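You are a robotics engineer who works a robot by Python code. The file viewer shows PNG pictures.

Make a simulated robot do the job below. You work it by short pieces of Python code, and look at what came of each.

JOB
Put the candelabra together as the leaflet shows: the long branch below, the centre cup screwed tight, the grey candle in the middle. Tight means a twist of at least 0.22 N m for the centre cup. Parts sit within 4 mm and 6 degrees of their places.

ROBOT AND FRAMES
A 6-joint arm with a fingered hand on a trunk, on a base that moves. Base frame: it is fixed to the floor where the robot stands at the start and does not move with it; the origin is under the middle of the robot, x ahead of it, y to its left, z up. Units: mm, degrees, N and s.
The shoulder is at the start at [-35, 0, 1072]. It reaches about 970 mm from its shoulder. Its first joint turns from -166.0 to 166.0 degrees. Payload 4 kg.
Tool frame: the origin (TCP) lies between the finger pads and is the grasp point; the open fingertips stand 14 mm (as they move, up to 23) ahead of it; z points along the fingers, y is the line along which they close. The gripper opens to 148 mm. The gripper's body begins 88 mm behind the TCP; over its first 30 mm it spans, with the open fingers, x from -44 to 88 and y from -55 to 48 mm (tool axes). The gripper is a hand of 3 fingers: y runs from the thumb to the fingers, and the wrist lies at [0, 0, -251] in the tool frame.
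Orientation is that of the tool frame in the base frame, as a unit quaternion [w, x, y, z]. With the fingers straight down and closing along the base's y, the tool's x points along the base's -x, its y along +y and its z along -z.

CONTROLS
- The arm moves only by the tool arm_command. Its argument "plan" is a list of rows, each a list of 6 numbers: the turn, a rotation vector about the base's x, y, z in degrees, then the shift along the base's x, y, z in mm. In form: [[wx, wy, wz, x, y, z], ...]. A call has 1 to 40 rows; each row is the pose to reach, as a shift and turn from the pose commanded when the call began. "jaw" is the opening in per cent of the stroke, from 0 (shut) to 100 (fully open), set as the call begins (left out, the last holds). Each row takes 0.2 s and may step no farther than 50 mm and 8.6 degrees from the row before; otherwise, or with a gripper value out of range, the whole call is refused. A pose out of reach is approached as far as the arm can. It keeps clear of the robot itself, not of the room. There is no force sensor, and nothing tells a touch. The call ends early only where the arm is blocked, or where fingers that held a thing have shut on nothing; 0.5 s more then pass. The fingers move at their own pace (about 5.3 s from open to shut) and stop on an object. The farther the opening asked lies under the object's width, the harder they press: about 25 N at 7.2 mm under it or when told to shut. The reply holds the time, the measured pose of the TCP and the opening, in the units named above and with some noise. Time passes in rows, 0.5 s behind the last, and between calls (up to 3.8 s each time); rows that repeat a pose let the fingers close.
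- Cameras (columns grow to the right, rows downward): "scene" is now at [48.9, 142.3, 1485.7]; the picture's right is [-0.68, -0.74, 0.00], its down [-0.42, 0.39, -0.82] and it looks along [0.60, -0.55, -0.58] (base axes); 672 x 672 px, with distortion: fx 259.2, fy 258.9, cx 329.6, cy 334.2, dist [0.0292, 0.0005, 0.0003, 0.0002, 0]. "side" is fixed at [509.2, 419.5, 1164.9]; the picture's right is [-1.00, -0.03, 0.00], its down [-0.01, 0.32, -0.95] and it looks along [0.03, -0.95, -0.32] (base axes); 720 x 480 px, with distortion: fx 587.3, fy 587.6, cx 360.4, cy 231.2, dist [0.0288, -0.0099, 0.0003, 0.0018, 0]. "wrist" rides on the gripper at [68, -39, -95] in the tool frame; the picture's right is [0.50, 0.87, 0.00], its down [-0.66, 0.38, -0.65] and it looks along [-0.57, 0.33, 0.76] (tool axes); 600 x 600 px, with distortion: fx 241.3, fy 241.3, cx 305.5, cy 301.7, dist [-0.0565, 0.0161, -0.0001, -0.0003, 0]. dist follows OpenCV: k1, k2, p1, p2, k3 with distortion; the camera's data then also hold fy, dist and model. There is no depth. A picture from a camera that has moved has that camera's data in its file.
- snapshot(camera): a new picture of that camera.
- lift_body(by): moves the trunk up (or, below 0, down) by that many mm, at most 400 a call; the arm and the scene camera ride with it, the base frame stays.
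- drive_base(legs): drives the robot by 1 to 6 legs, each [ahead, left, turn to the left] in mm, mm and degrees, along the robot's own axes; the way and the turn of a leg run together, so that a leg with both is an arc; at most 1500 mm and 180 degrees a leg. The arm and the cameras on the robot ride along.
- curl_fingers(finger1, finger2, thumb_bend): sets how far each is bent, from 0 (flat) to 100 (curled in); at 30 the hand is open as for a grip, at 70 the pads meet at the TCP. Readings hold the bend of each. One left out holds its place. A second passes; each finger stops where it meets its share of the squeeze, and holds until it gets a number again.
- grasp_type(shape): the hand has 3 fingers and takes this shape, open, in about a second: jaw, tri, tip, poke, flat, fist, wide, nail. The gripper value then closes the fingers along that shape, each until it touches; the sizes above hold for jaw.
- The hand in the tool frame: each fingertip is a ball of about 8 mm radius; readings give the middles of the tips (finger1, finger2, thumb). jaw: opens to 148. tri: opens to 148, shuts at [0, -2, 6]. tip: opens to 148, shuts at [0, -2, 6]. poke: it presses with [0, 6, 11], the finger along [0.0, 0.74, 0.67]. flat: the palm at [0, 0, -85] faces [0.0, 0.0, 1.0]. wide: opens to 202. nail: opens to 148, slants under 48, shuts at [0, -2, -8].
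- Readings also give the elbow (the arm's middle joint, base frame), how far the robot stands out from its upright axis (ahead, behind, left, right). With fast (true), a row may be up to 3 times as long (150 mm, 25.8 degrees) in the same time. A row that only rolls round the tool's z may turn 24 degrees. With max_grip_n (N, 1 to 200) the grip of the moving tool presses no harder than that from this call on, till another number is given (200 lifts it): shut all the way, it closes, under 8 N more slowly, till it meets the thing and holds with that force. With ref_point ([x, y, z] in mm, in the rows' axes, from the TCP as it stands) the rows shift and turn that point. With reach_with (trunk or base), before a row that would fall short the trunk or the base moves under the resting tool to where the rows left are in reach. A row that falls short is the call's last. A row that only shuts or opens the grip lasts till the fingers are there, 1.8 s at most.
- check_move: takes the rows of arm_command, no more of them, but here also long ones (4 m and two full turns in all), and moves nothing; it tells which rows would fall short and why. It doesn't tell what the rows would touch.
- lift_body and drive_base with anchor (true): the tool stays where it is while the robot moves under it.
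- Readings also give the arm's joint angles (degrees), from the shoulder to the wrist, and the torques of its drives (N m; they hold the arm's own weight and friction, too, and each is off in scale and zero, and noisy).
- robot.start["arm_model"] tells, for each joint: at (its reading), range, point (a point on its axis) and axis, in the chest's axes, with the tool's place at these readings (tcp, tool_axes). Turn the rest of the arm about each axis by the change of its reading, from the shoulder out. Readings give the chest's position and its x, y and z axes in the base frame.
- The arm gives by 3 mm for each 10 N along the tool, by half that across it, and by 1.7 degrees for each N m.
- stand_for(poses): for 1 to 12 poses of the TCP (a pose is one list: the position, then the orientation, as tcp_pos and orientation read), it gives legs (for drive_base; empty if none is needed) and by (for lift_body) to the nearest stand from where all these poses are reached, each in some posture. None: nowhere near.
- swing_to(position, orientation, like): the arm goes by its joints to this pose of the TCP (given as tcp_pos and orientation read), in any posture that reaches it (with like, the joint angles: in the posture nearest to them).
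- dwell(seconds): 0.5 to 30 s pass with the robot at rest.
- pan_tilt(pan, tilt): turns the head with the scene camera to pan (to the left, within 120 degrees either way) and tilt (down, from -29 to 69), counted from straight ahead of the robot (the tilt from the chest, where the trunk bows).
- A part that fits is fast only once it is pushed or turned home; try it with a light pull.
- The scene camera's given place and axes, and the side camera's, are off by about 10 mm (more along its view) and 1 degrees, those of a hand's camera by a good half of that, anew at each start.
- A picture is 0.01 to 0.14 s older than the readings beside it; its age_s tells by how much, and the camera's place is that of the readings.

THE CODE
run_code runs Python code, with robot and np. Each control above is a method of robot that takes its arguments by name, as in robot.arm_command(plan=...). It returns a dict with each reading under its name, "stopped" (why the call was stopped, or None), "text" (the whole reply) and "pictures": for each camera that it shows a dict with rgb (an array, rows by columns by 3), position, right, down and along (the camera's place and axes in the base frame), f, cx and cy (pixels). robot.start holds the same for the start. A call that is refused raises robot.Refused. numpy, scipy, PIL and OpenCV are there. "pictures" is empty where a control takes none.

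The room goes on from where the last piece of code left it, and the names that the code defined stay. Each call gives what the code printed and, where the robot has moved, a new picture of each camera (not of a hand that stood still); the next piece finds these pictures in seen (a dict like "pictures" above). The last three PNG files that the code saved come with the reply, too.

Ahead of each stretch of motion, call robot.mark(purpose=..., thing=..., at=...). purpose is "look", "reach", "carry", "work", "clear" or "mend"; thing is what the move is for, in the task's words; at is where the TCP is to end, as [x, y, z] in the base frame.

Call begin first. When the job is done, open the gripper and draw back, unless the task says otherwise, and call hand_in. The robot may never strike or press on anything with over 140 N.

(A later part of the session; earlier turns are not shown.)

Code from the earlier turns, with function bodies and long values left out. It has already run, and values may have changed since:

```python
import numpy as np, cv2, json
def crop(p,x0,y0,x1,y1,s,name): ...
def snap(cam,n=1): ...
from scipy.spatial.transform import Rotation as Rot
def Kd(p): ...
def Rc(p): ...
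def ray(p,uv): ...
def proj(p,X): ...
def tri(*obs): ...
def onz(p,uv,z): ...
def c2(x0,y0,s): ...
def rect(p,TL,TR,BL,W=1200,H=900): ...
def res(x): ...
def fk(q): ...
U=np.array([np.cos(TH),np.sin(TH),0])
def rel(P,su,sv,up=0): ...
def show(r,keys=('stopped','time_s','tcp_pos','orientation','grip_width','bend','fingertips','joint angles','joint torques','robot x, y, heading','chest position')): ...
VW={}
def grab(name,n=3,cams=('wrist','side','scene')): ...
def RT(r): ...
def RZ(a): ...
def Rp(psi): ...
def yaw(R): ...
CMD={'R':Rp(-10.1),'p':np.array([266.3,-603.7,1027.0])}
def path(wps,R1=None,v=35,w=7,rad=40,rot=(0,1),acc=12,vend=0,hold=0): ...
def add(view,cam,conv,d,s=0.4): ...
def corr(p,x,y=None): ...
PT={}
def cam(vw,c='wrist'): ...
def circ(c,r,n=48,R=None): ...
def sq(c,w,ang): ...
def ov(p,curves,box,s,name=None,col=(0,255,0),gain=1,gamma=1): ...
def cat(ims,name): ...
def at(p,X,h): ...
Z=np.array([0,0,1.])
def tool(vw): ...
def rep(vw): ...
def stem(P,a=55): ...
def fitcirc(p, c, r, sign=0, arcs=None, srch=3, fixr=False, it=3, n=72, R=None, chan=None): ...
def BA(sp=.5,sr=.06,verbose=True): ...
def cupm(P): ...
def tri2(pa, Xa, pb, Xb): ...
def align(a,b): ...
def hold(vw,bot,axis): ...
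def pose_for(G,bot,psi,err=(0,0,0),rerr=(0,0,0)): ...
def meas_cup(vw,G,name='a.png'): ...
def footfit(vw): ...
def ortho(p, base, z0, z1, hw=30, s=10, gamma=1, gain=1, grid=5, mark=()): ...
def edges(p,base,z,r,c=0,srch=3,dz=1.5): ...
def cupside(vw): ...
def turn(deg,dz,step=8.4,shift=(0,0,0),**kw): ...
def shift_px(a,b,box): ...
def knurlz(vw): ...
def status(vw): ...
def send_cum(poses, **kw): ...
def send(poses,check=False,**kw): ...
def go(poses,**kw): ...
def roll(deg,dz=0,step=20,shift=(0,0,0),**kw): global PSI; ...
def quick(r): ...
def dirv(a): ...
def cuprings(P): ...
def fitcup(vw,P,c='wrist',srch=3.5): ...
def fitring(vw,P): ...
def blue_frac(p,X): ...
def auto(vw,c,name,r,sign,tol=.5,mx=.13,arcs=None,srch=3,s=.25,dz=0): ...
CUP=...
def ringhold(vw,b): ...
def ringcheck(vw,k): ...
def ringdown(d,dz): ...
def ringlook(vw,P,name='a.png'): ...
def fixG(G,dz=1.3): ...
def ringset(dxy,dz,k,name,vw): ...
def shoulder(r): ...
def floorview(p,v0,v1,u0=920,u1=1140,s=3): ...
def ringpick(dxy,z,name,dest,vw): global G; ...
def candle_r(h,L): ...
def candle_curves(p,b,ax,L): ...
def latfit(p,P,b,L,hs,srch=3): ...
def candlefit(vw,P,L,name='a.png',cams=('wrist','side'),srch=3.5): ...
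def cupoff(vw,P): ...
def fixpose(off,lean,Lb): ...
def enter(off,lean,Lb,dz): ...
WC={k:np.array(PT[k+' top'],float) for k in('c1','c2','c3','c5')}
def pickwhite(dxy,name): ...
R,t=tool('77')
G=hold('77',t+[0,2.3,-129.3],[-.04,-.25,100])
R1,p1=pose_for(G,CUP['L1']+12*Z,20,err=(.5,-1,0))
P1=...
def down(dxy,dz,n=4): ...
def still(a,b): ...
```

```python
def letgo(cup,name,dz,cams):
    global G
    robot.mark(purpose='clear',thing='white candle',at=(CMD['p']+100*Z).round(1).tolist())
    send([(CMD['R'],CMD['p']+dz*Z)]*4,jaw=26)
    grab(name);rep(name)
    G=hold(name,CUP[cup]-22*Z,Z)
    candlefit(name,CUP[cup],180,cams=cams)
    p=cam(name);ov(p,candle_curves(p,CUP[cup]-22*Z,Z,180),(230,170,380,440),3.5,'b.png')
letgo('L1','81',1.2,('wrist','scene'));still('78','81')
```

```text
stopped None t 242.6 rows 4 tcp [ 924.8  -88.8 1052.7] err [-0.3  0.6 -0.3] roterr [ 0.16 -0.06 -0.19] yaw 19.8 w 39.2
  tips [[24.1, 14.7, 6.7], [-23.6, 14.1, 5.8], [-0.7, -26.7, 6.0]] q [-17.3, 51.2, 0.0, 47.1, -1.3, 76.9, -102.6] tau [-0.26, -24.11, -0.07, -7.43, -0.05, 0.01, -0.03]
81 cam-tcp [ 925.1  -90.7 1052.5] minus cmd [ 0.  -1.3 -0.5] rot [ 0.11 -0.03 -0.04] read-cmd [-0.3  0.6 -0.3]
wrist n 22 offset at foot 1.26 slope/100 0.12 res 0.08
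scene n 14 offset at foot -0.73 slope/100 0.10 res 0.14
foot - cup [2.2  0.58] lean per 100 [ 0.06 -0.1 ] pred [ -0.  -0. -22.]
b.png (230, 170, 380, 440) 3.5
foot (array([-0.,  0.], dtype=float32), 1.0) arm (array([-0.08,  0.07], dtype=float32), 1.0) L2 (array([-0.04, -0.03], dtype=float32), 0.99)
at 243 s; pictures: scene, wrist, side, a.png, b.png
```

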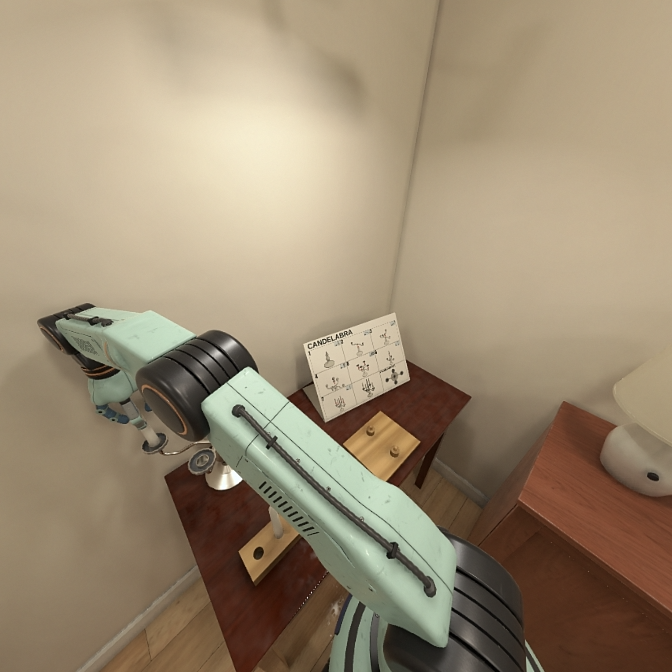

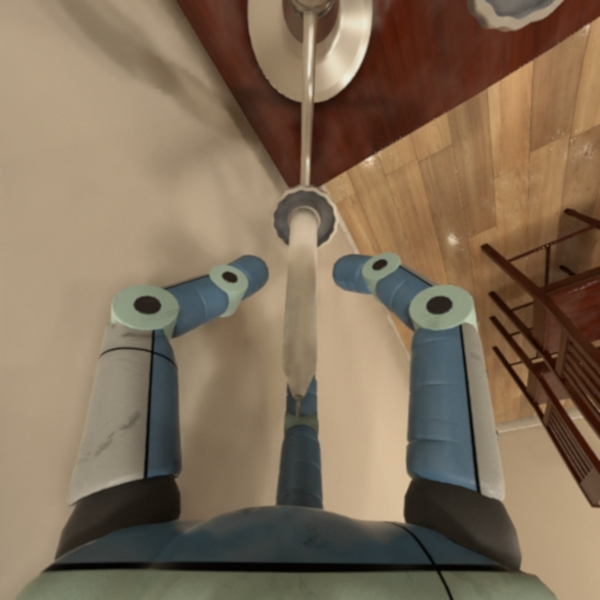

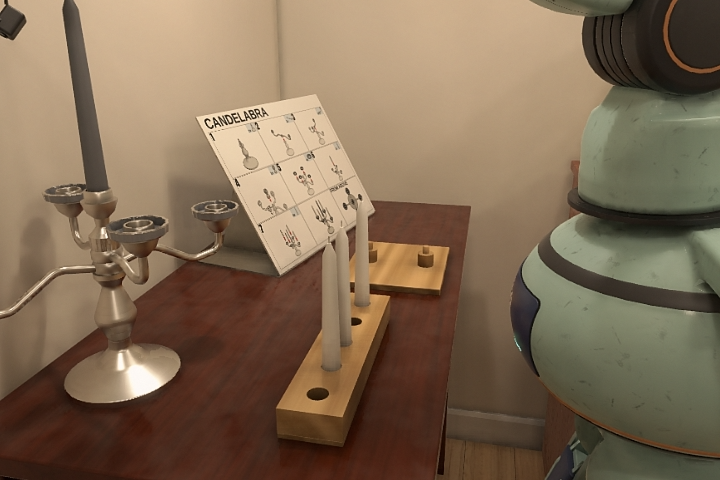

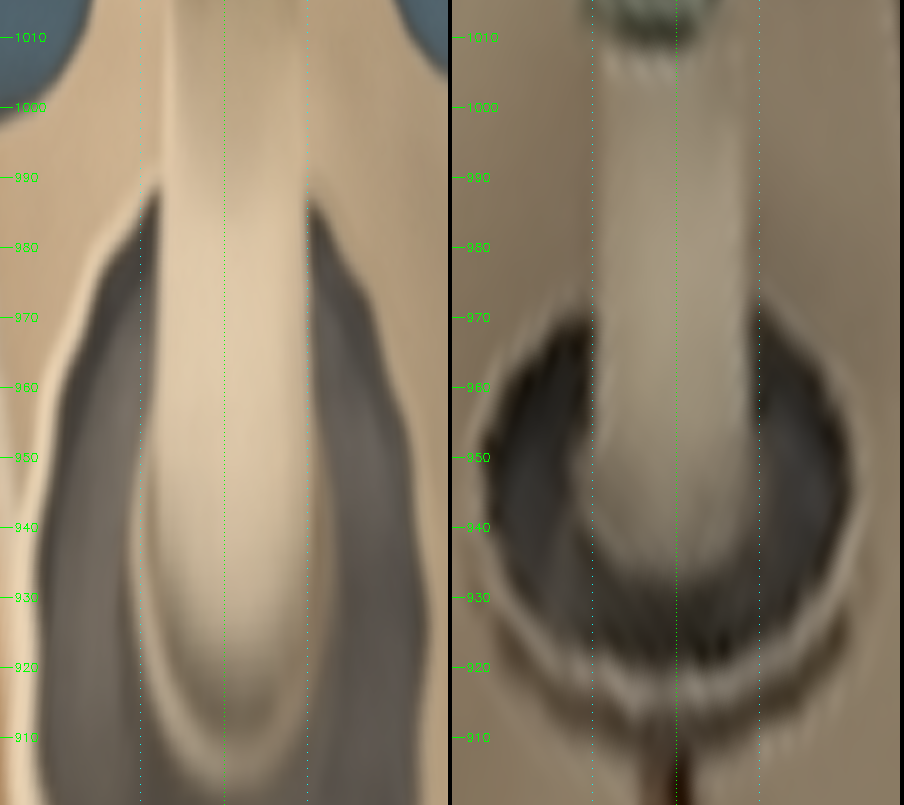

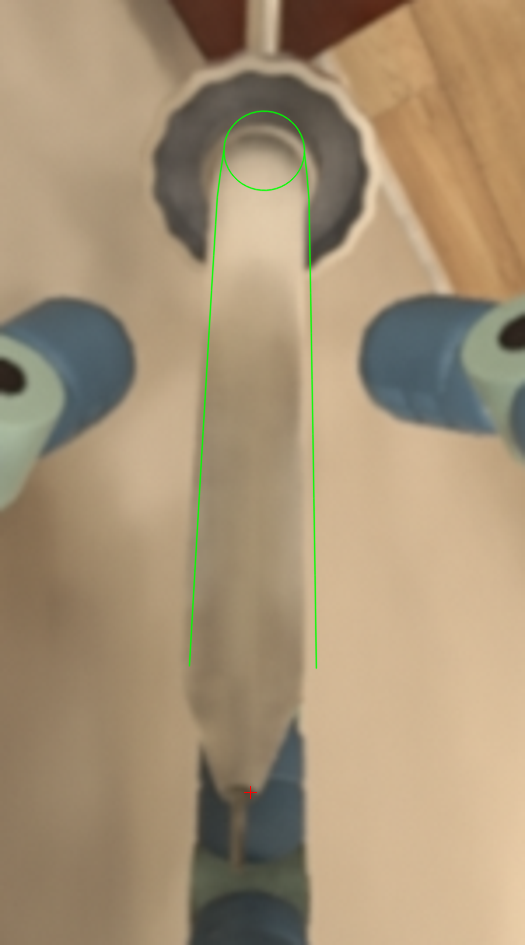

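```python
c=WC['c2']
robot.mark(purpose='reach',thing='white candle',at=[round(c[0],1),round(c[1],1),896])
P1=path([[CMD['p'][0]+.5,CMD['p'][1]+1,1168],[830,-70,1168],[700,-85,1150],[c[0]+1.3,c[1]+1,1070],[c[0]+1.3,c[1]+1,975]],30,v=34,rad=[22,50,60,65],rot=(.4,.85))
print(np.array([p for R,p in P1]).round(0))
go(P1)
grab('82');rep('82');still('78','82')
G=hold('82',np.r_[c[:2],766.2],Z)
candlefit('82',np.r_[c[:2],900],180)
```

```text
[[ 925.  -89. 1059.]
 [ 925.  -89. 1076.]
 [ 925.  -89. 1105.]
 [ 925.  -89. 1138.]
 [ 915.  -86. 1166.]
 [ 883.  -80. 1168.]
 [ 850.  -75. 1167.]
 [ 817.  -74. 1165.]
 [ 785.  -75. 1162.]
 [ 753.  -79. 1157.]
 [ 721.  -85. 1150.]
 [ 692.  -95. 1140.]
 [ 665. -108. 1127.]
 [ 640. -124. 1112.]
 [ 616. -140. 1096.]
 [ 595. -153. 1076.]
 [ 580. -163. 1048.]
 [ 574. -167. 1017.]
 [ 574. -167.  994.]
 [ 574. -167.  980.]
 [ 574. -167.  975.]]
stopped None t 247.3 rows 21 tcp [ 571.7 -168.9  976.4] err [-1.8 -1.8  1.4] roterr [0.08 0.14 0.02] yaw 30.0 w 39.2
  tips [[24.1, 14.7, 6.7], [-22.5, 13.9, 5.8], [-0.7, -26.7, 6.0]] q [-10.5, 9.6, 0.0, 138.5, -1.7, 27.5, -118.1] tau [-0.41, -10.28, -0.57, -3.67, -0.1, -0.03, 0.04]
82 cam-tcp [ 573.4 -169.   976. ] minus cmd [-0.1 -2.   1. ] rot [0.11 0.17 0.02] read-cmd [-1.8 -1.8  1.4]
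foot (array([ 0.02, -0.01], dtype=float32), 0.99) arm (array([-0.09,  0.07], dtype=float32), 0.99) L2 (array([-0.09, -0.07], dtype=float32), 0.97)
wrist n 22 offset at foot 0.80 slope/100 0.08 res 0.05
side n 22 offset at foot 0.39 slope/100 -0.31 res 0.10
foot - cup [-0.21 -1.91] lean per 100 [0.29 0.32] pred [   0.     0.  -133.8]
at 247 s; pictures: scene, wrist, side, a.png
```

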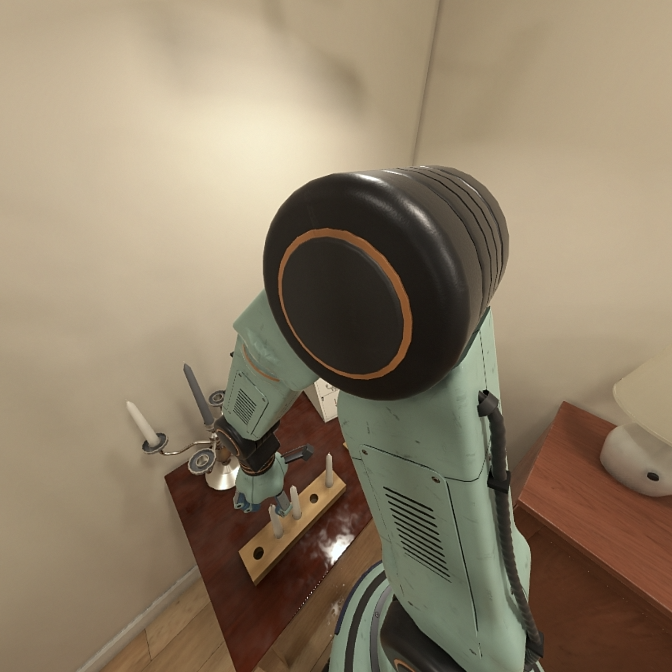

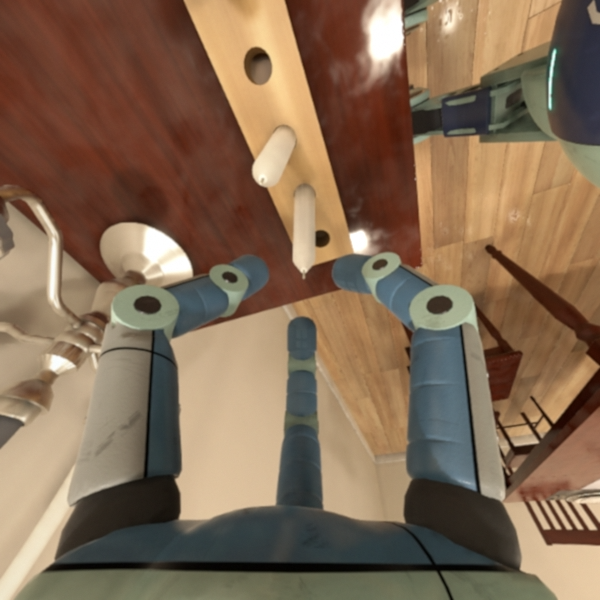

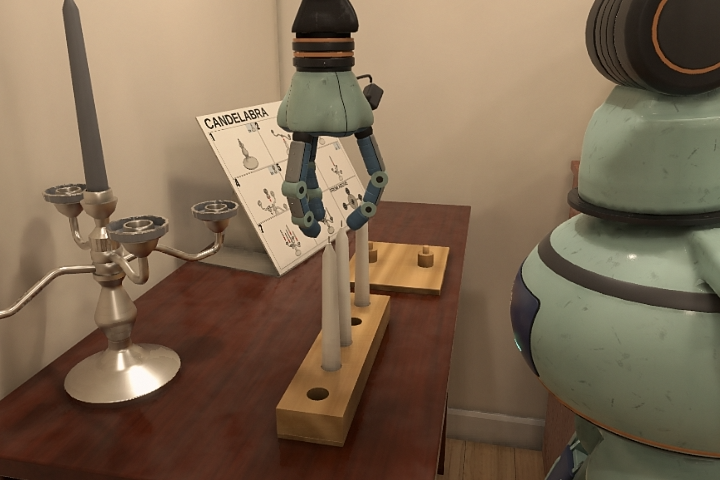

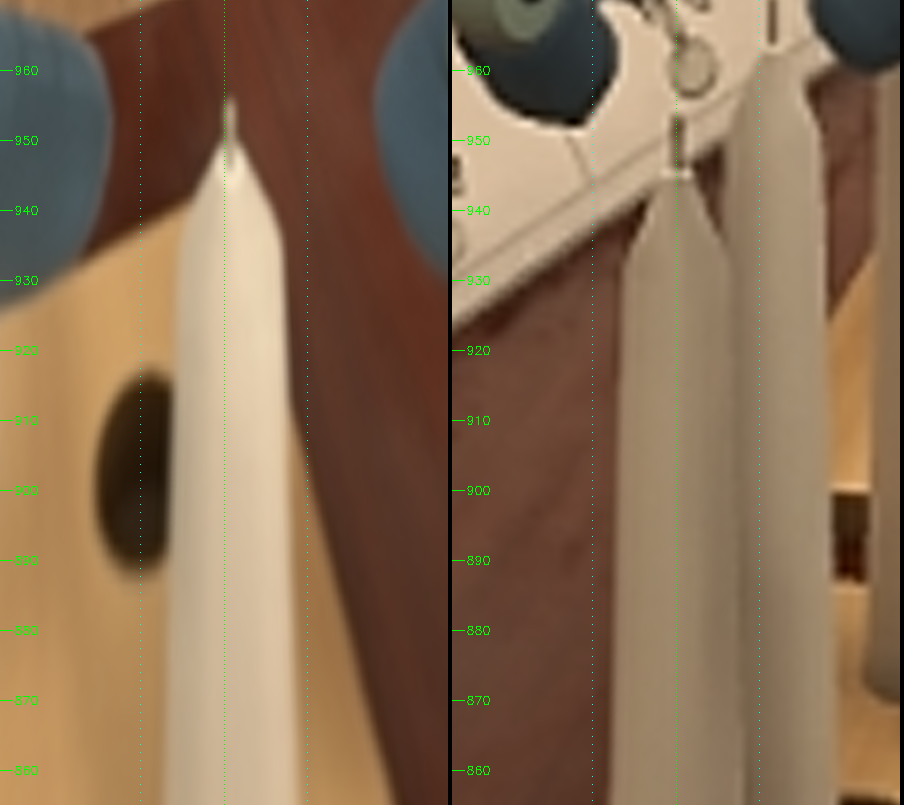

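```python
pickwhite([.7,.4],'83')
robot.mark(purpose='carry',thing='white candle',at=(CUP['S2']+108*Z).round(1).tolist())
go(path([CMD['p']+100*Z],v=22,acc=7))
grab('83');rep('83')
R,t=tool('83');G=hold('83',t-129.5*Z,Z)
X=candlefit('83',t-129.5*Z,180)
```

```text
stopped None t 249.2 rows 7 tcp [ 574.4 -168.   895.2] err [ 0.2 -1.3 -0.8] roterr [0.16 0.28 0.02] yaw 30.0 w 39.2
  tips [[24.1, 14.7, 6.7], [-22.5, 13.9, 5.8], [-0.7, -26.7, 6.0]] q [-10.5, 23.4, 0.0, 139.3, -3.6, 12.9, -116.2] tau [-0.71, -13.52, -0.42, -2.75, 0.0, 0.1, 0.12]
stopped None t 251.3 rows 5 tcp [ 574.9 -167.8  895.3] err [ 0.7 -1.1 -0.7] roterr [0.08 0.14 0.02] yaw 30.0 w 13.3
  tips [[12.8, 8.5, 5.8], [-10.4, 6.0, 6.1], [0.6, -13.2, 5.0]] q [-10.5, 23.4, 0.0, 139.3, -3.6, 13.0, -116.2] tau [-0.17, -13.24, -0.22, -2.04, 0.0, 0.0, -0.01]
83g cam-tcp [ 574.  -168.1  894.7] minus cmd [-0.2 -1.5 -1.3] rot [0.12 0.28 0.01] read-cmd [ 0.7 -1.1 -0.7]
stopped None t 253.4 rows 9 tcp [ 573.4 -167.8  995.7] err [-0.8 -1.1 -0.3] roterr [0.11 0.03 0.02] yaw 30.0 w 13.2
  tips [[12.8, 8.5, 5.8], [-10.4, 6.0, 6.1], [0.6, -13.2, 5.0]] q [-10.6, 6.6, 0.0, 137.6, -1.6, 31.3, -118.2] tau [-0.15, -9.79, -0.19, -4.73, -0.01, 0.09, -0.01]
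83 cam-tcp [ 574.1 -169.   996.5] minus cmd [-0.2 -2.3  0.5] rot [-0.03  0.06 -0.01] read-cmd [-0.8 -1.1 -0.3]
wrist n 16 offset at foot -0.46 slope/100 -0.00 res 0.06
side n 23 offset at foot 2.15 slope/100 -0.71 res 0.11
foot - cup [-1.94 -2.23] lean per 100 [0.62 0.99] pred [ 0. -0.  0.]
at 253 s; pictures: scene, wrist, side, a.png
```

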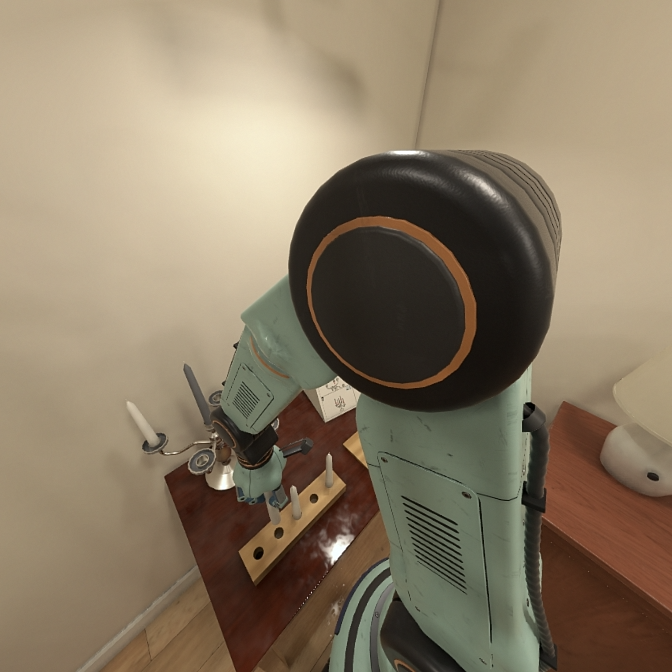

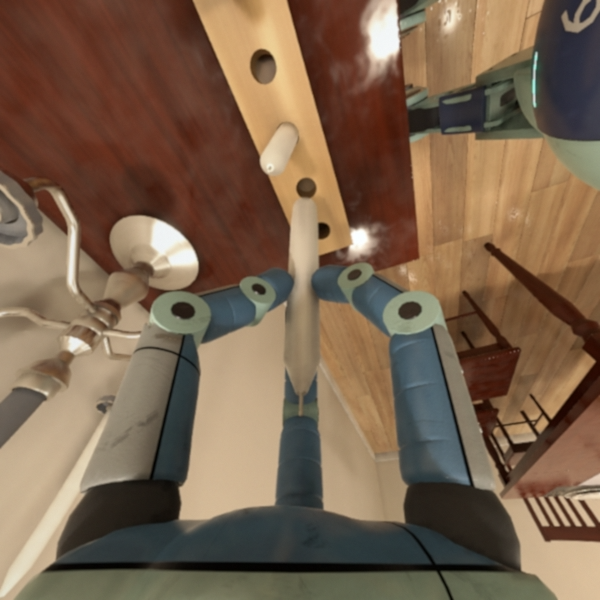

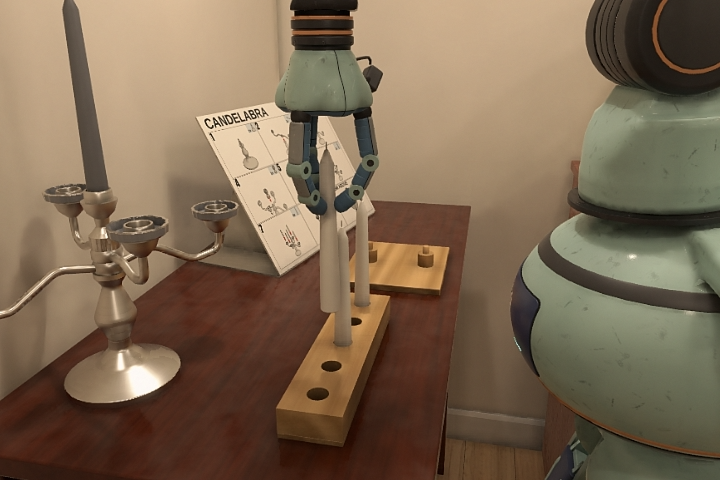

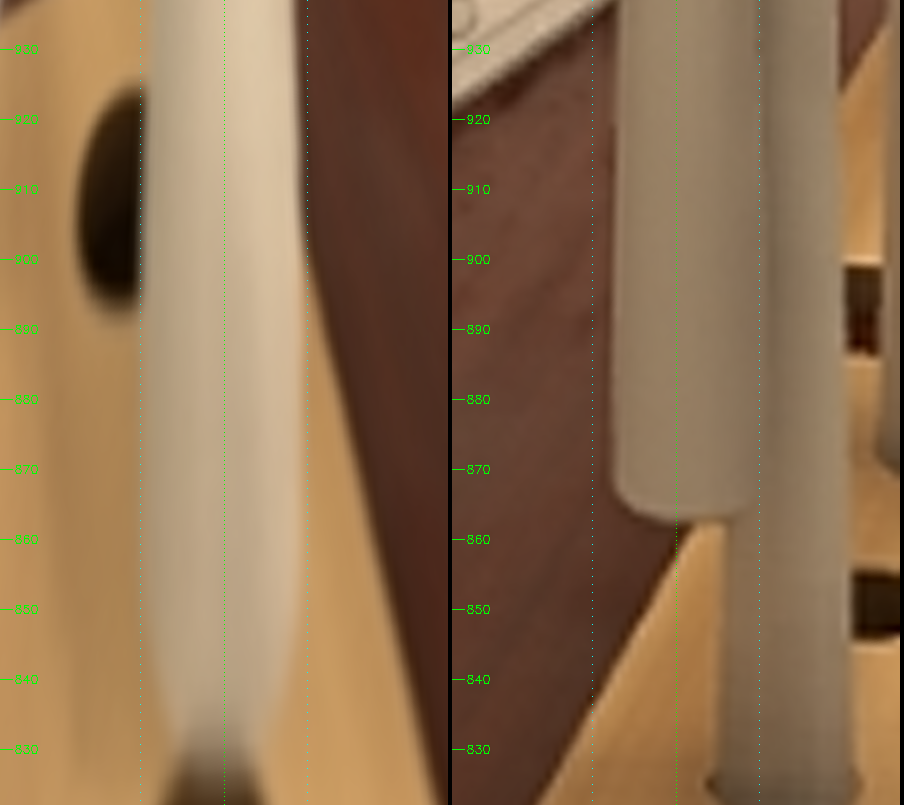

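```python
print({k:np.round(PT[k]) for k in PT if k.startswith('leaf')})
R,t=tool('83');G=hold('83',t+[-1.5,-1.5,-129.7],[.5,.8,100])
R1,p1=pose_for(G,CUP['S2']+12*Z,20,err=(.3,-1,0))
print(p1,Rot.from_matrix(R1@Rp(20).T).as_rotvec(degrees=True))
P1=path([[585,-168,1105],[730,-305,1150],[885,-322,1155],np.r_[p1[:2],1152],p1],R1,v=32,acc=8,rad=[45,70,45,18],rot=(.05,.6))
A_=np.array([p for R,p in P1]);print(np.c_[A_,np.linalg.norm(A_[:,:2]-CUP['C'][:2],axis=1),A_[:,:2]@U[:2]].round(0))
assert max(PT[k][1] for k in PT if k.startswith('leaf'))<-420
go(P1)
grab('84');rep('84');still('78','84')
X=candlefit('84',CUP['S2'],180)
print(cupoff('84',CUP['S2']),CUP['S2'])
```

```text
{'leaf BL': array([ 688., -502.,  765.]), 'leaf BR': array([ 533., -904.,  757.]), 'leaf TL': array([ 829., -563., 1025.]), 'leaf TR': array([ 668., -950., 1025.])}
[ 897.9187777  -260.19234721 1119.51372787] [ 3.87056762e-01 -3.00354636e-01  7.54769732e-16]
[[ 575. -167. 1000.  256.  595.]
 [ 576. -167. 1011.  255.  596.]
 [ 578. -167. 1030.  253.  598.]
 [ 580. -167. 1056.  250.  600.]
 [ 586. -171. 1086.  244.  607.]
 [ 602. -184. 1107.  227.  625.]
 [ 623. -204. 1117.  206.  649.]
 [ 644. -224. 1123.  186.  673.]
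 [ 666. -244. 1130.  170.  698.]
 [ 687. -264. 1137.  157.  723.]
 [ 711. -282. 1143.  146.  749.]
 [ 738. -296. 1147.  136.  778.]
 [ 766. -306. 1150.  127.  808.]
 [ 796. -312. 1152.  121.  838.]
 [ 826. -316. 1153.  120.  868.]
 [ 856. -318. 1154.  125.  898.]
 [ 884. -307. 1154.  124.  923.]
 [ 893. -282. 1153.  108.  929.]
 [ 897. -263. 1146.   97.  929.]
 [ 898. -260. 1132.   95.  929.]
 [ 898. -260. 1123.   95.  929.]
 [ 898. -260. 1120.   95.  929.]]
stopped None t 258.1 rows 22 tcp [ 897.7 -259.6 1117.8] err [-0.2  0.6 -1.7] roterr [ 0.05 -0.2   0.04] yaw 20.0 w 13.1
  tips [[14.0, 7.3, 4.6], [-10.4, 6.0, 6.1], [0.6, -13.2, 5.0]] q [-2.0, 43.2, 0.0, 51.1, 0.3, 80.7, -118.3] tau [0.36, -23.78, -0.37, -7.4, 0.03, 0.01, -0.07]
84 cam-tcp [ 898.7 -260.7 1118.3] minus cmd [ 0.7 -0.5 -1.2] rot [ 0.08 -0.15 -0.  ] read-cmd [-0.2  0.6 -1.7]
foot (array([-0.01,  0.03], dtype=float32), 0.98) arm (array([-0.15,  0.14], dtype=float32), 0.98) L2 (array([-0.01, -0.12], dtype=float32), 0.97)
wrist n 18 offset at foot 0.19 slope/100 -0.11 res 0.06
side n 18 offset at foot 0.43 slope/100 -0.28 res 0.14
foot - cup [-0.21 -0.52] lean per 100 [0.14 0.32] pred [ 0.8  0.7 10.8]
(array([ 898.14, -260.24,  977.8 ]), 11.9, 0.07) [ 897.3 -261.5  977.8]
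at 258 s; pictures: scene, wrist, side, a.png
```

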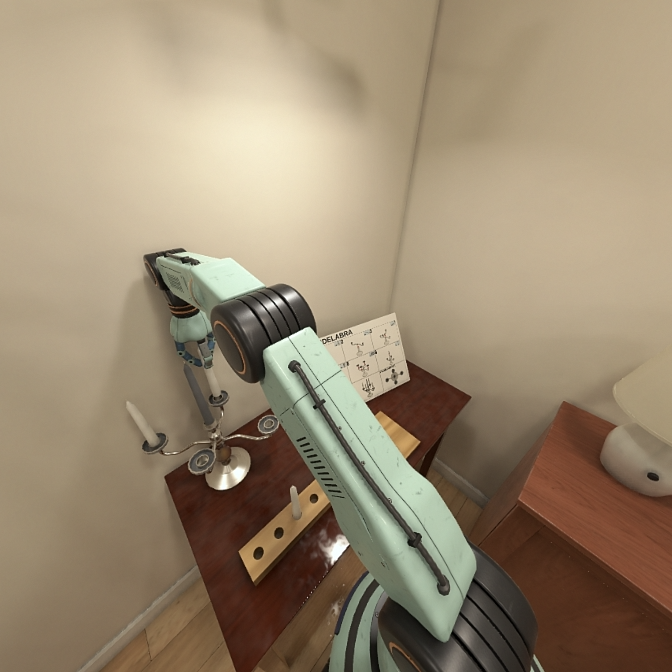

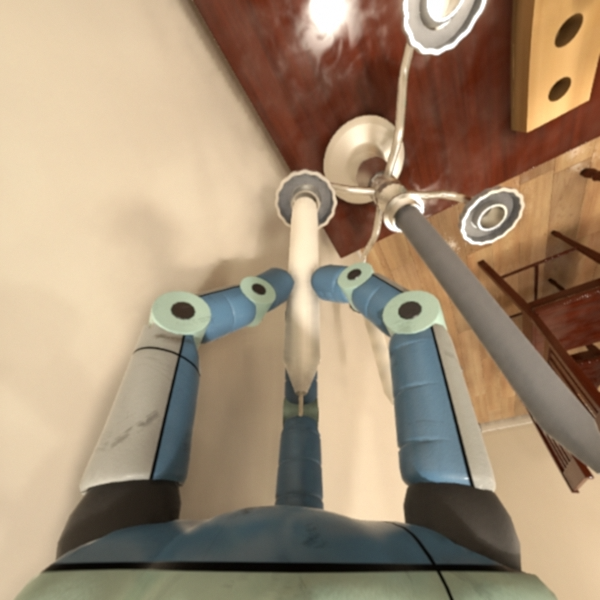

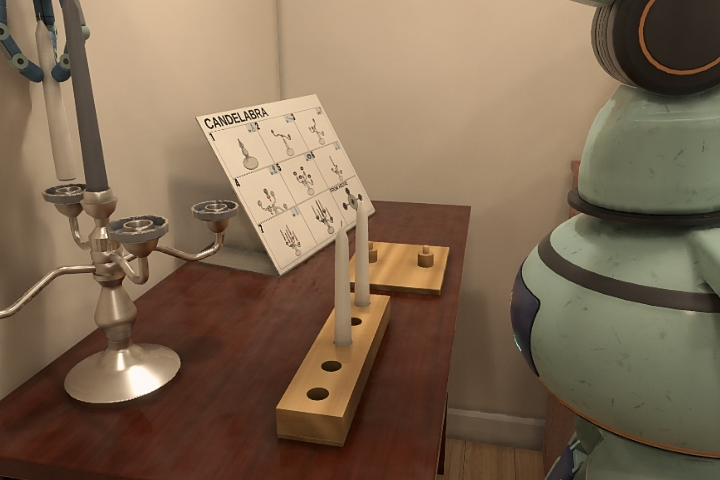

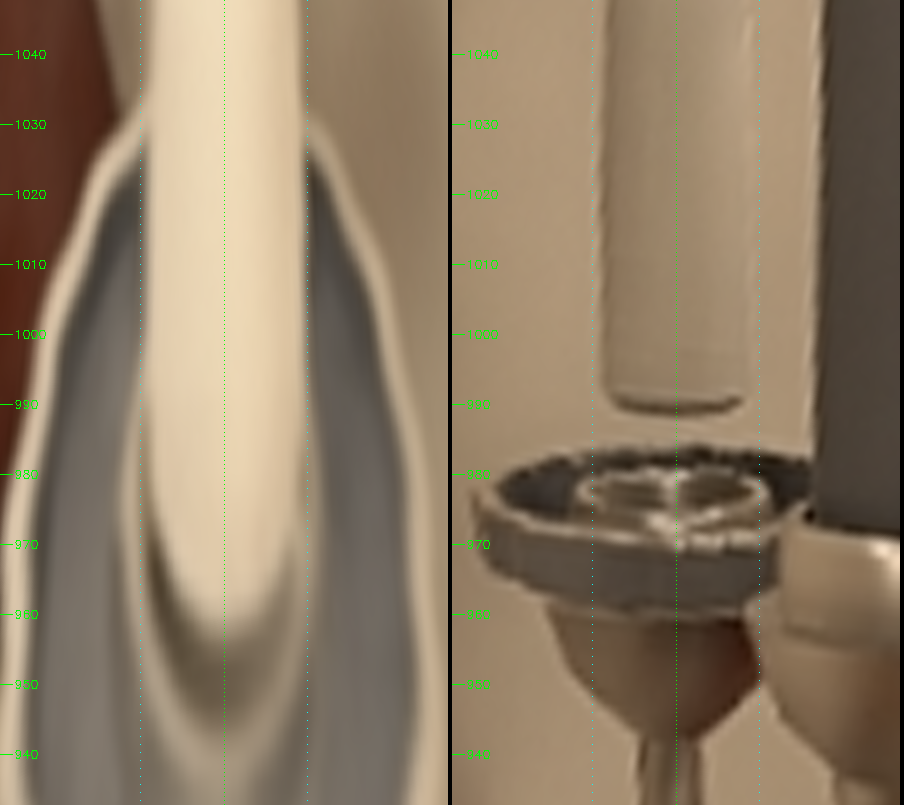

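```python
down([.6,1.2],16)
grab('85');rep('85');still('84','85')
print('wick',shift_px(VW['84']['wrist'],VW['85']['wrist'],(290,370,318,420)))
X=candlefit('85',CUP['S2'],180)
```

```text
stopped None t 259.2 rows 4 tcp [ 897.4 -260.2 1101.7] err [-1.1 -1.2 -1.8] roterr [ 0.05 -0.2   0.04] yaw 20.0 w 13.1
  tips [[14.0, 7.3, 4.6], [-10.4, 6.0, 6.1], [0.6, -13.2, 5.0]] q [-2.1, 43.3, 0.0, 53.6, 0.3, 78.0, -118.2] tau [-0.06, -23.15, -0.49, -7.25, -0.02, -0.1, 0.01]
85 cam-tcp [ 898.1 -260.6 1102.9] minus cmd [-0.4 -1.6 -0.7] rot [ 0.09 -0.22 -0.01] read-cmd [-1.1 -1.2 -1.8]
foot (array([0., 0.], dtype=float32), 1.0) arm (array([ 0.05, -0.02], dtype=float32), 1.0) L2 (array([0.02, 0.03], dtype=float32), 1.0)
wick (array([ 0.18, -0.15], dtype=float32), 0.98)
wrist n 18 offset at foot -0.05 slope/100 -0.36 res 0.07
side n 21 offset at foot -0.56 slope/100 0.21 res 0.17
foot - cup [0.37 0.48] lean per 100 [-0.33  0.16] pred [ 0.4  0.8 -4.7]
at 259 s; pictures: scene, wrist, side, a.png
```

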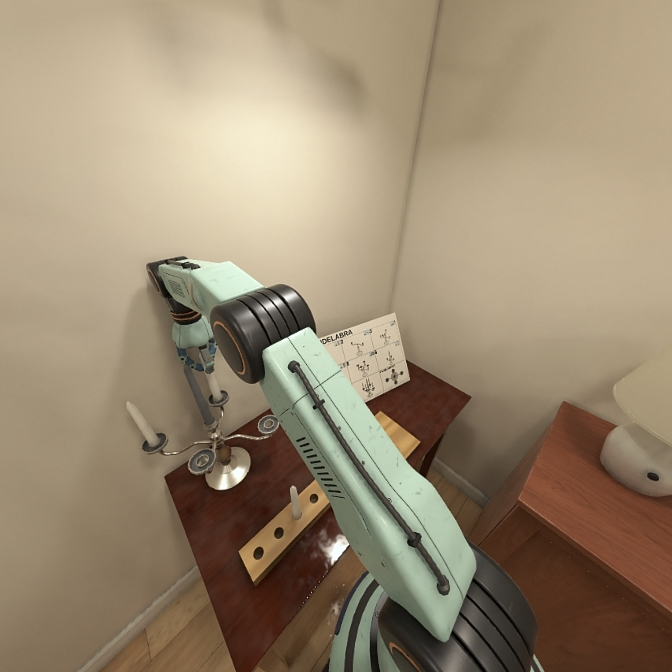

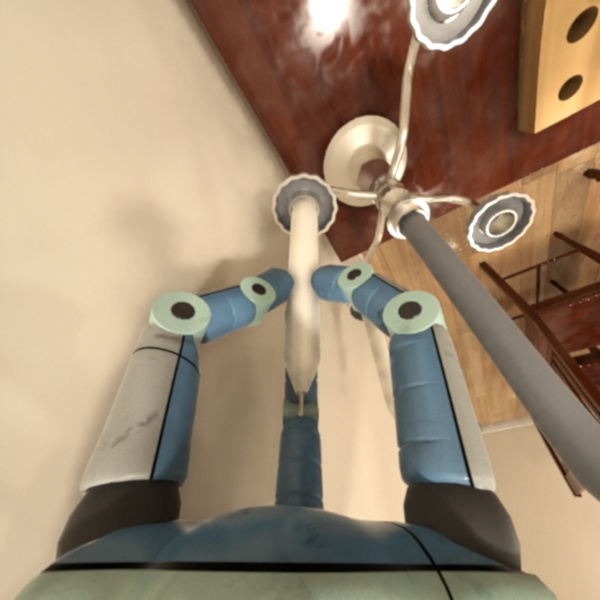

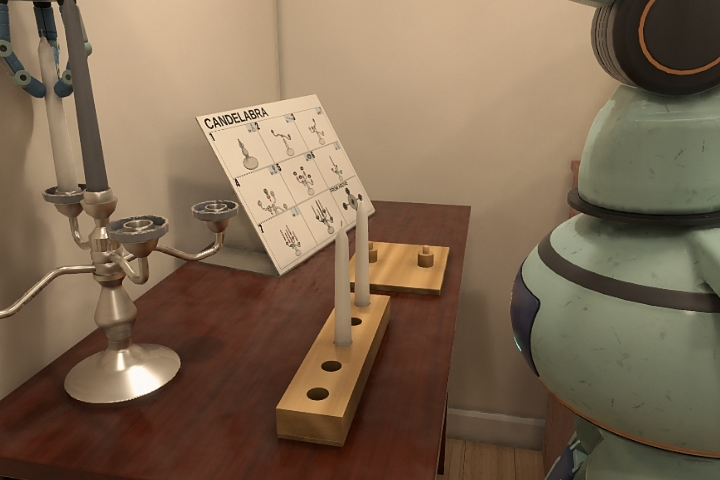

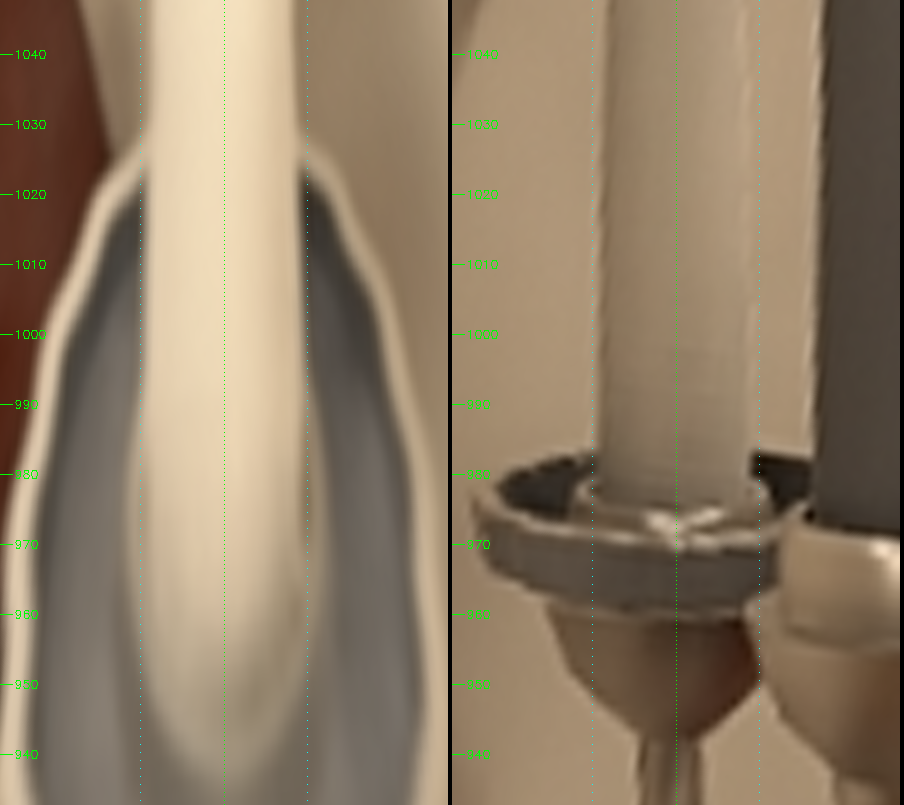

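```python
down([.1,-.1],20.2,5)
grab('86');rep('86');still('84','86')
print('wick',shift_px(VW['84']['wrist'],VW['86']['wrist'],(290,370,318,420)))
print('S2',shift_px(VW['85']['side'],VW['86']['side'],(42,192,84,240)))
X=candlefit('86',CUP['S2'],180)
```

```text
stopped None t 260.7 rows 5 tcp [ 898.5 -259.5 1085.3] err [-0.1 -0.4  2. ] roterr [ 0.07 -0.32  0.03] yaw 20.0 w 13.5
  tips [[14.0, 7.3, 4.6], [-10.4, 6.0, 6.1], [0.6, -13.2, 5.0]] q [-2.1, 44.0, 0.0, 55.4, 0.3, 75.5, -118.2] tau [-0.6, -20.78, -0.54, -5.69, -0.06, -0.04, 0.06]
86 cam-tcp [ 897.9 -260.4 1084.6] minus cmd [-0.7 -1.4  1.3] rot [ 0.03 -0.25  0.02] read-cmd [-0.1 -0.4  2. ]
foot (array([0., 0.], dtype=float32), 1.0) arm (array([0.05, 0.02], dtype=float32), 1.0) L2 (array([0.02, 0.06], dtype=float32), 0.99)
wick (array([-0.11, -0.01], dtype=float32), 0.94)
S2 (array([-0.02,  0.11], dtype=float32), 0.98)
wrist n 16 offset at foot -0.56 slope/100 -0.13 res 0.04
side n 16 offset at foot -1.15 slope/100 0.09 res 0.18
foot - cup [0.53 1.41] lean per 100 [-0.13  0.05] pred [  0.2   0.8 -22.9]
at 261 s; pictures: scene, wrist, side, a.png
```

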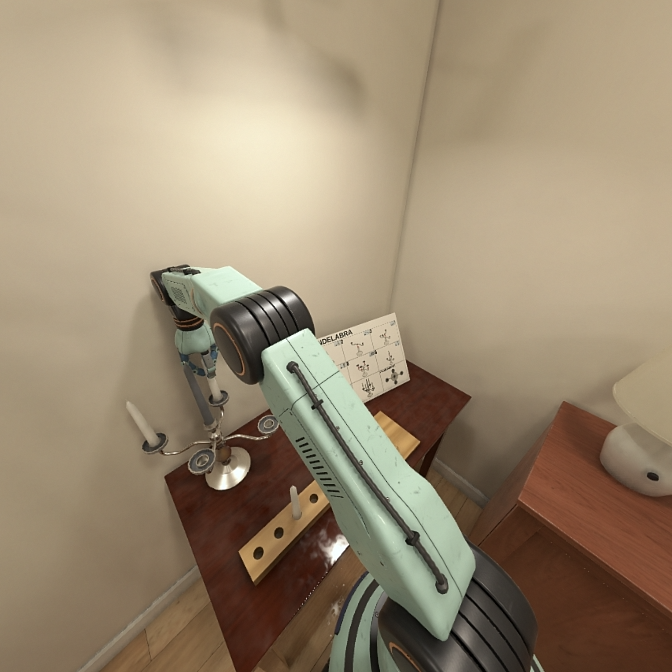

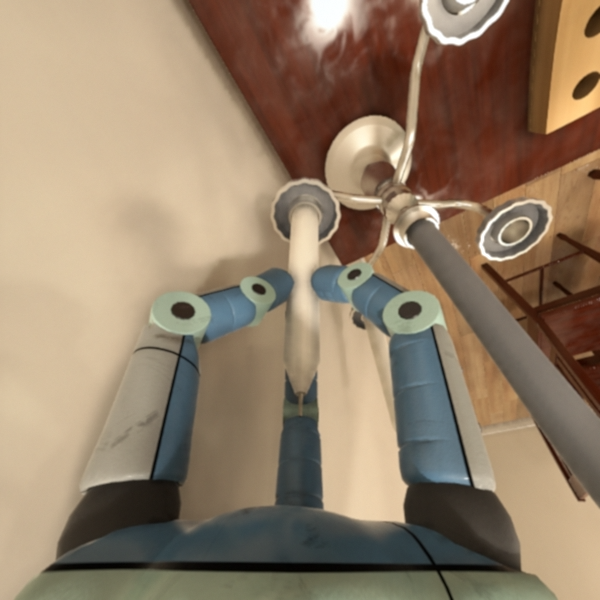

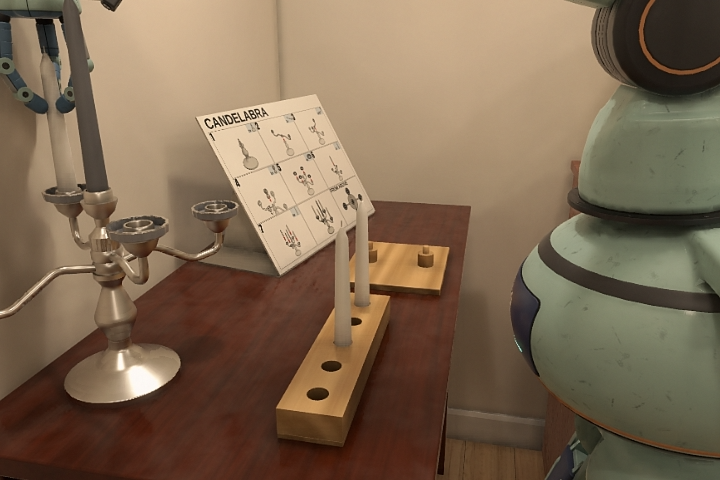

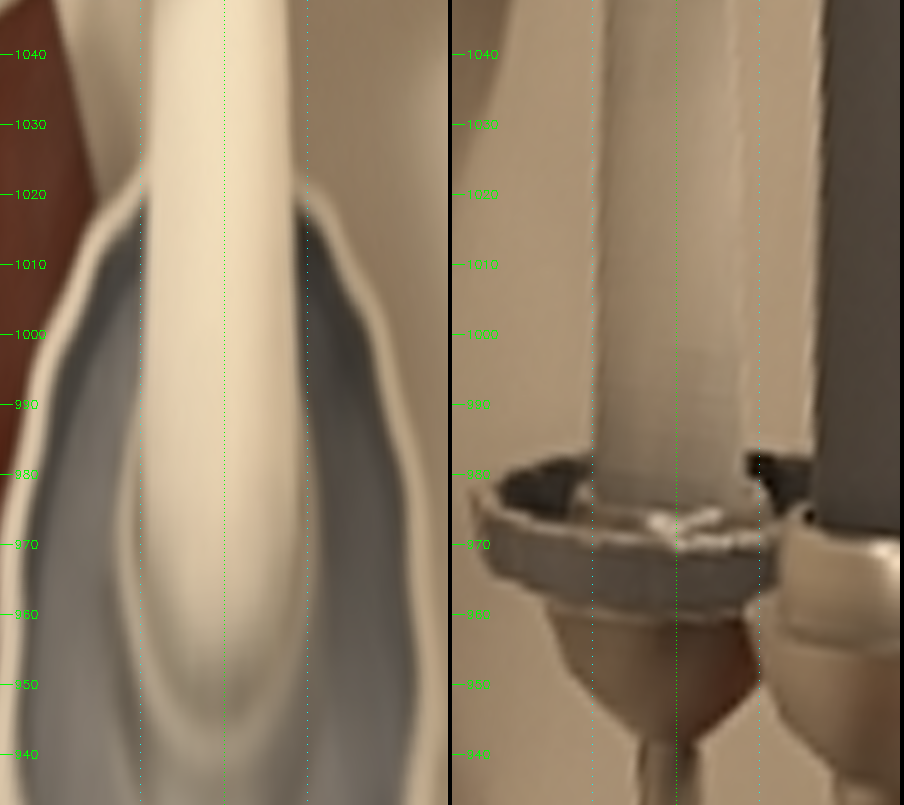

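```python
letgo('S2','87',1.4,('wrist','side'));still('84','87')
```

```text
stopped None t 261.7 rows 4 tcp [ 898.4 -259.4 1085.4] err [-0.2 -0.3  0.7] roterr [ 0.05 -0.2   0.04] yaw 20.0 w 40.9
  tips [[23.3, 13.8, 4.9], [-24.5, 13.7, 6.1], [0.3, -28.1, 4.6]] q [-2.1, 44.0, 0.0, 55.3, 0.3, 75.6, -118.2] tau [-0.18, -22.52, -0.4, -7.38, 0.0, -0.01, 0.03]
87 cam-tcp [ 897.8 -260.4 1084.6] minus cmd [-0.8 -1.4 -0.1] rot [ 0.03 -0.16  0.03] read-cmd [-0.2 -0.3  0.7]
wrist n 15 offset at foot -0.55 slope/100 -0.09 res 0.02
side n 15 offset at foot -1.15 slope/100 0.52 res 0.18
foot - cup [0.54 1.4 ] lean per 100 [-0.42 -0.32] pred [  0.   0. -22.]
b.png (230, 170, 380, 440) 3.5
foot (array([ 0.01, -0.  ], dtype=float32), 1.0) arm (array([ 0.02, -0.01], dtype=float32), 1.0) L2 (array([0.03, 0.  ], dtype=float32), 1.0)
at 262 s; pictures: scene, wrist, side, a.png, b.png
```

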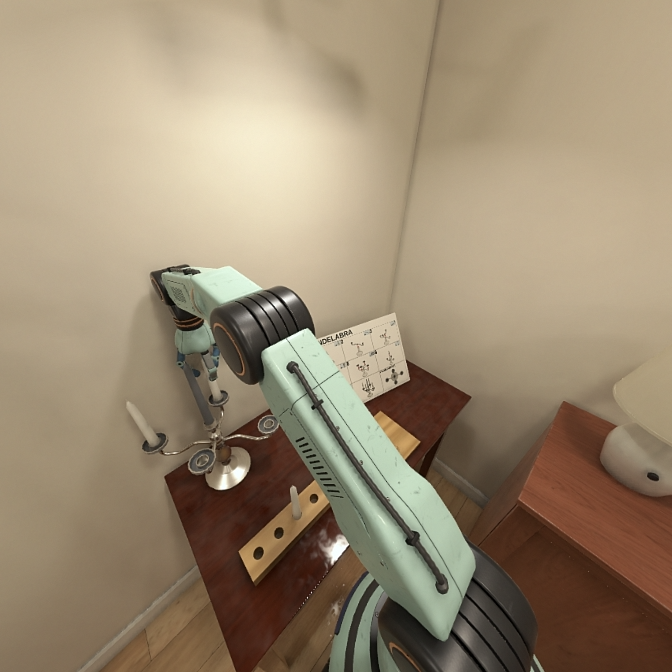

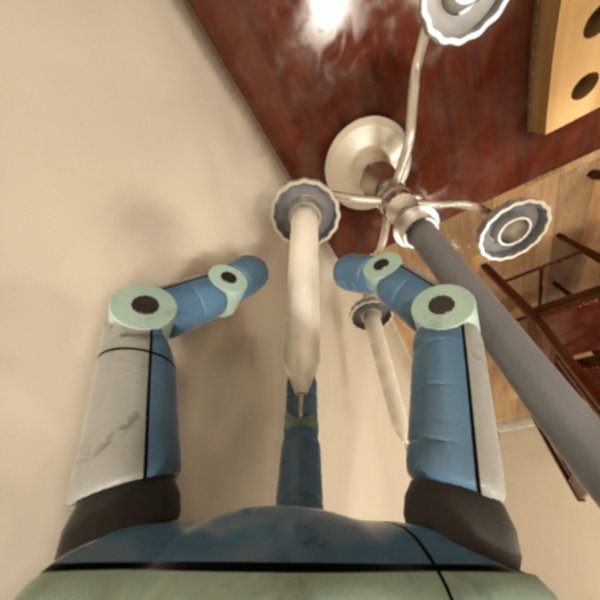

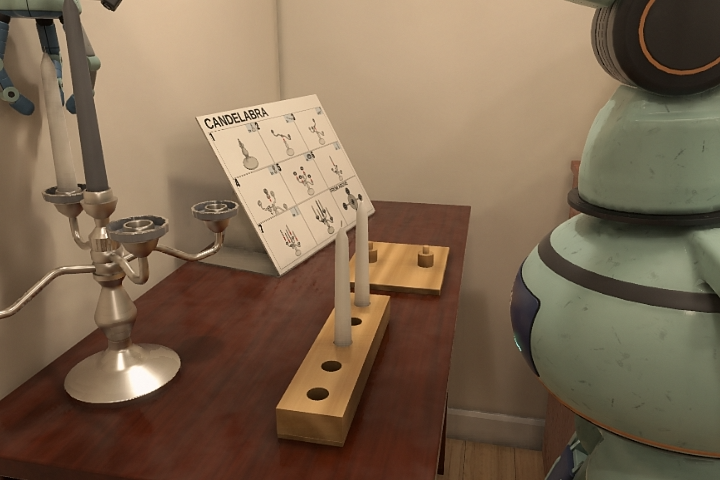

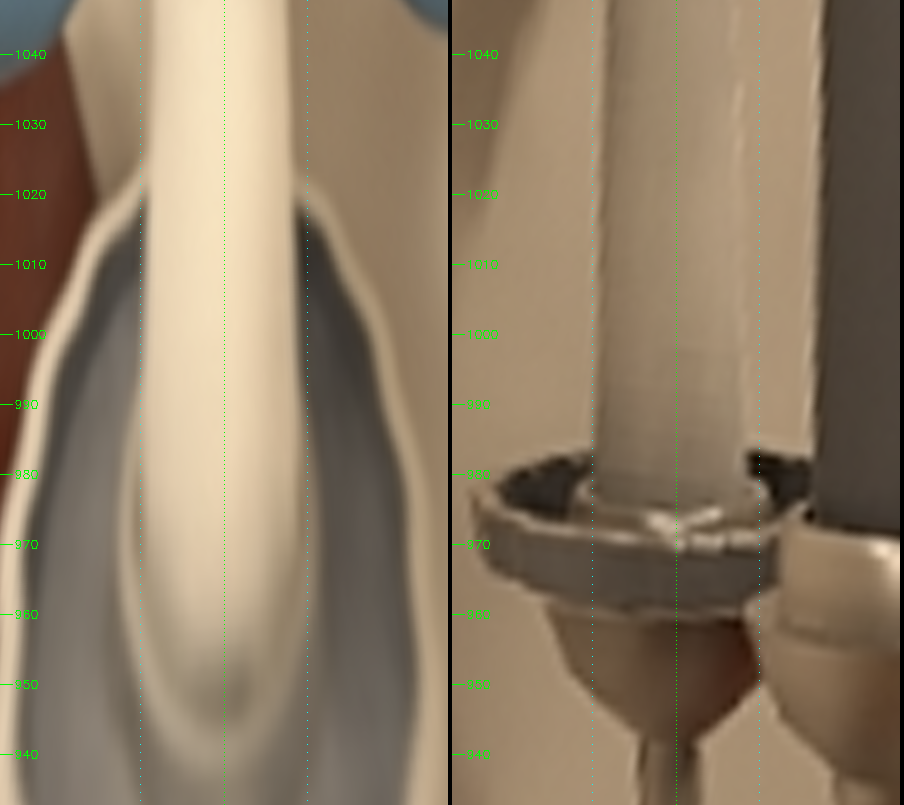

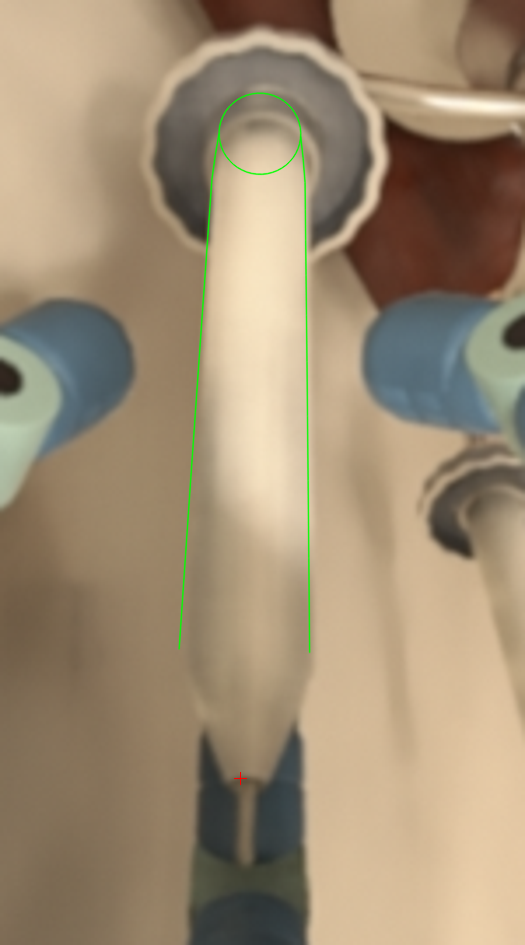

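```python
c=WC['c3']
robot.mark(purpose='reach',thing='white candle',at=[round(c[0],1),round(c[1],1),896])
P1=path([[CMD['p'][0],CMD['p'][1],1204],[845,-305,1212],[730,-290,1180],[c[0]+1.5,c[1]+1.2,1080],[c[0]+1.5,c[1]+1.2,975]],30,v=34,rad=[22,35,60,70],rot=(.5,.85))
A_=np.array([p for R,p in P1]);print(np.c_[A_,np.linalg.norm(A_[:,:2]-CUP['C'][:2],axis=1),A_[:,:2]@U[:2]].round(0))
go(P1)
grab('88');rep('88');still('84','88')
G=hold('88',np.r_[c[:2],766.2],Z)
candlefit('88',np.r_[c[:2],900],180)
```

```text
[[ 899. -259. 1091.   95.  930.]
 [ 899. -259. 1108.   95.  930.]
 [ 899. -259. 1138.   95.  930.]
 [ 899. -259. 1171.   95.  930.]
 [ 892. -265. 1202.   94.  925.]
 [ 868. -285. 1209.   98.  904.]
 [ 838. -300. 1208.  105.  877.]
 [ 805. -300. 1201.  107.  845.]
 [ 774. -295. 1192.  114.  813.]
 [ 743. -289. 1181.  127.  782.]
 [ 713. -281. 1168.  144.  751.]
 [ 685. -271. 1153.  162.  722.]
 [ 658. -260. 1137.  183.  693.]
 [ 631. -249. 1120.  205.  665.]
 [ 605. -239. 1103.  228.  637.]
 [ 583. -230. 1079.  248.  614.]
 [ 569. -224. 1050.  261.  599.]
 [ 564. -222. 1017.  266.  594.]
 [ 564. -222.  994.  266.  594.]
 [ 564. -222.  980.  266.  594.]
 [ 564. -222.  975.  266.  594.]]
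stopped None t 266.5 rows 21 tcp [ 562.5 -222.5  975. ] err [-1.3 -0.8  0. ] roterr [0.11 0.03 0.13] yaw 30.1 w 38.6
  tips [[23.3, 13.8, 4.9], [-24.5, 13.7, 6.1], [-0.6, -27.8, 6.2]] q [-0.4, 9.2, 0.0, 139.6, 0.2, 26.6, -130.0] tau [0.45, -11.12, -0.38, -3.39, 0.06, -0.11, -0.02]
88 cam-tcp [ 563.9 -223.9  974.2] minus cmd [ 0.1 -2.2 -0.8] rot [0.13 0.   0.13] read-cmd [-1.3 -0.8  0. ]
foot (array([ 0.01, -0.03], dtype=float32), 1.0) arm (array([ 0.03, -0.06], dtype=float32), 0.98) L2 (array([-0.02, -0.08], dtype=float32), 0.97)
wrist n 24 offset at foot 1.46 slope/100 -0.10 res 0.08
side n 22 offset at foot 0.08 slope/100 0.10 res 0.12
foot - cup [ 0.11 -2.68] lean per 100 [-0.1   0.03] pred [   0.     0.  -133.8]
at 267 s; pictures: scene, wrist, side, a.png
```

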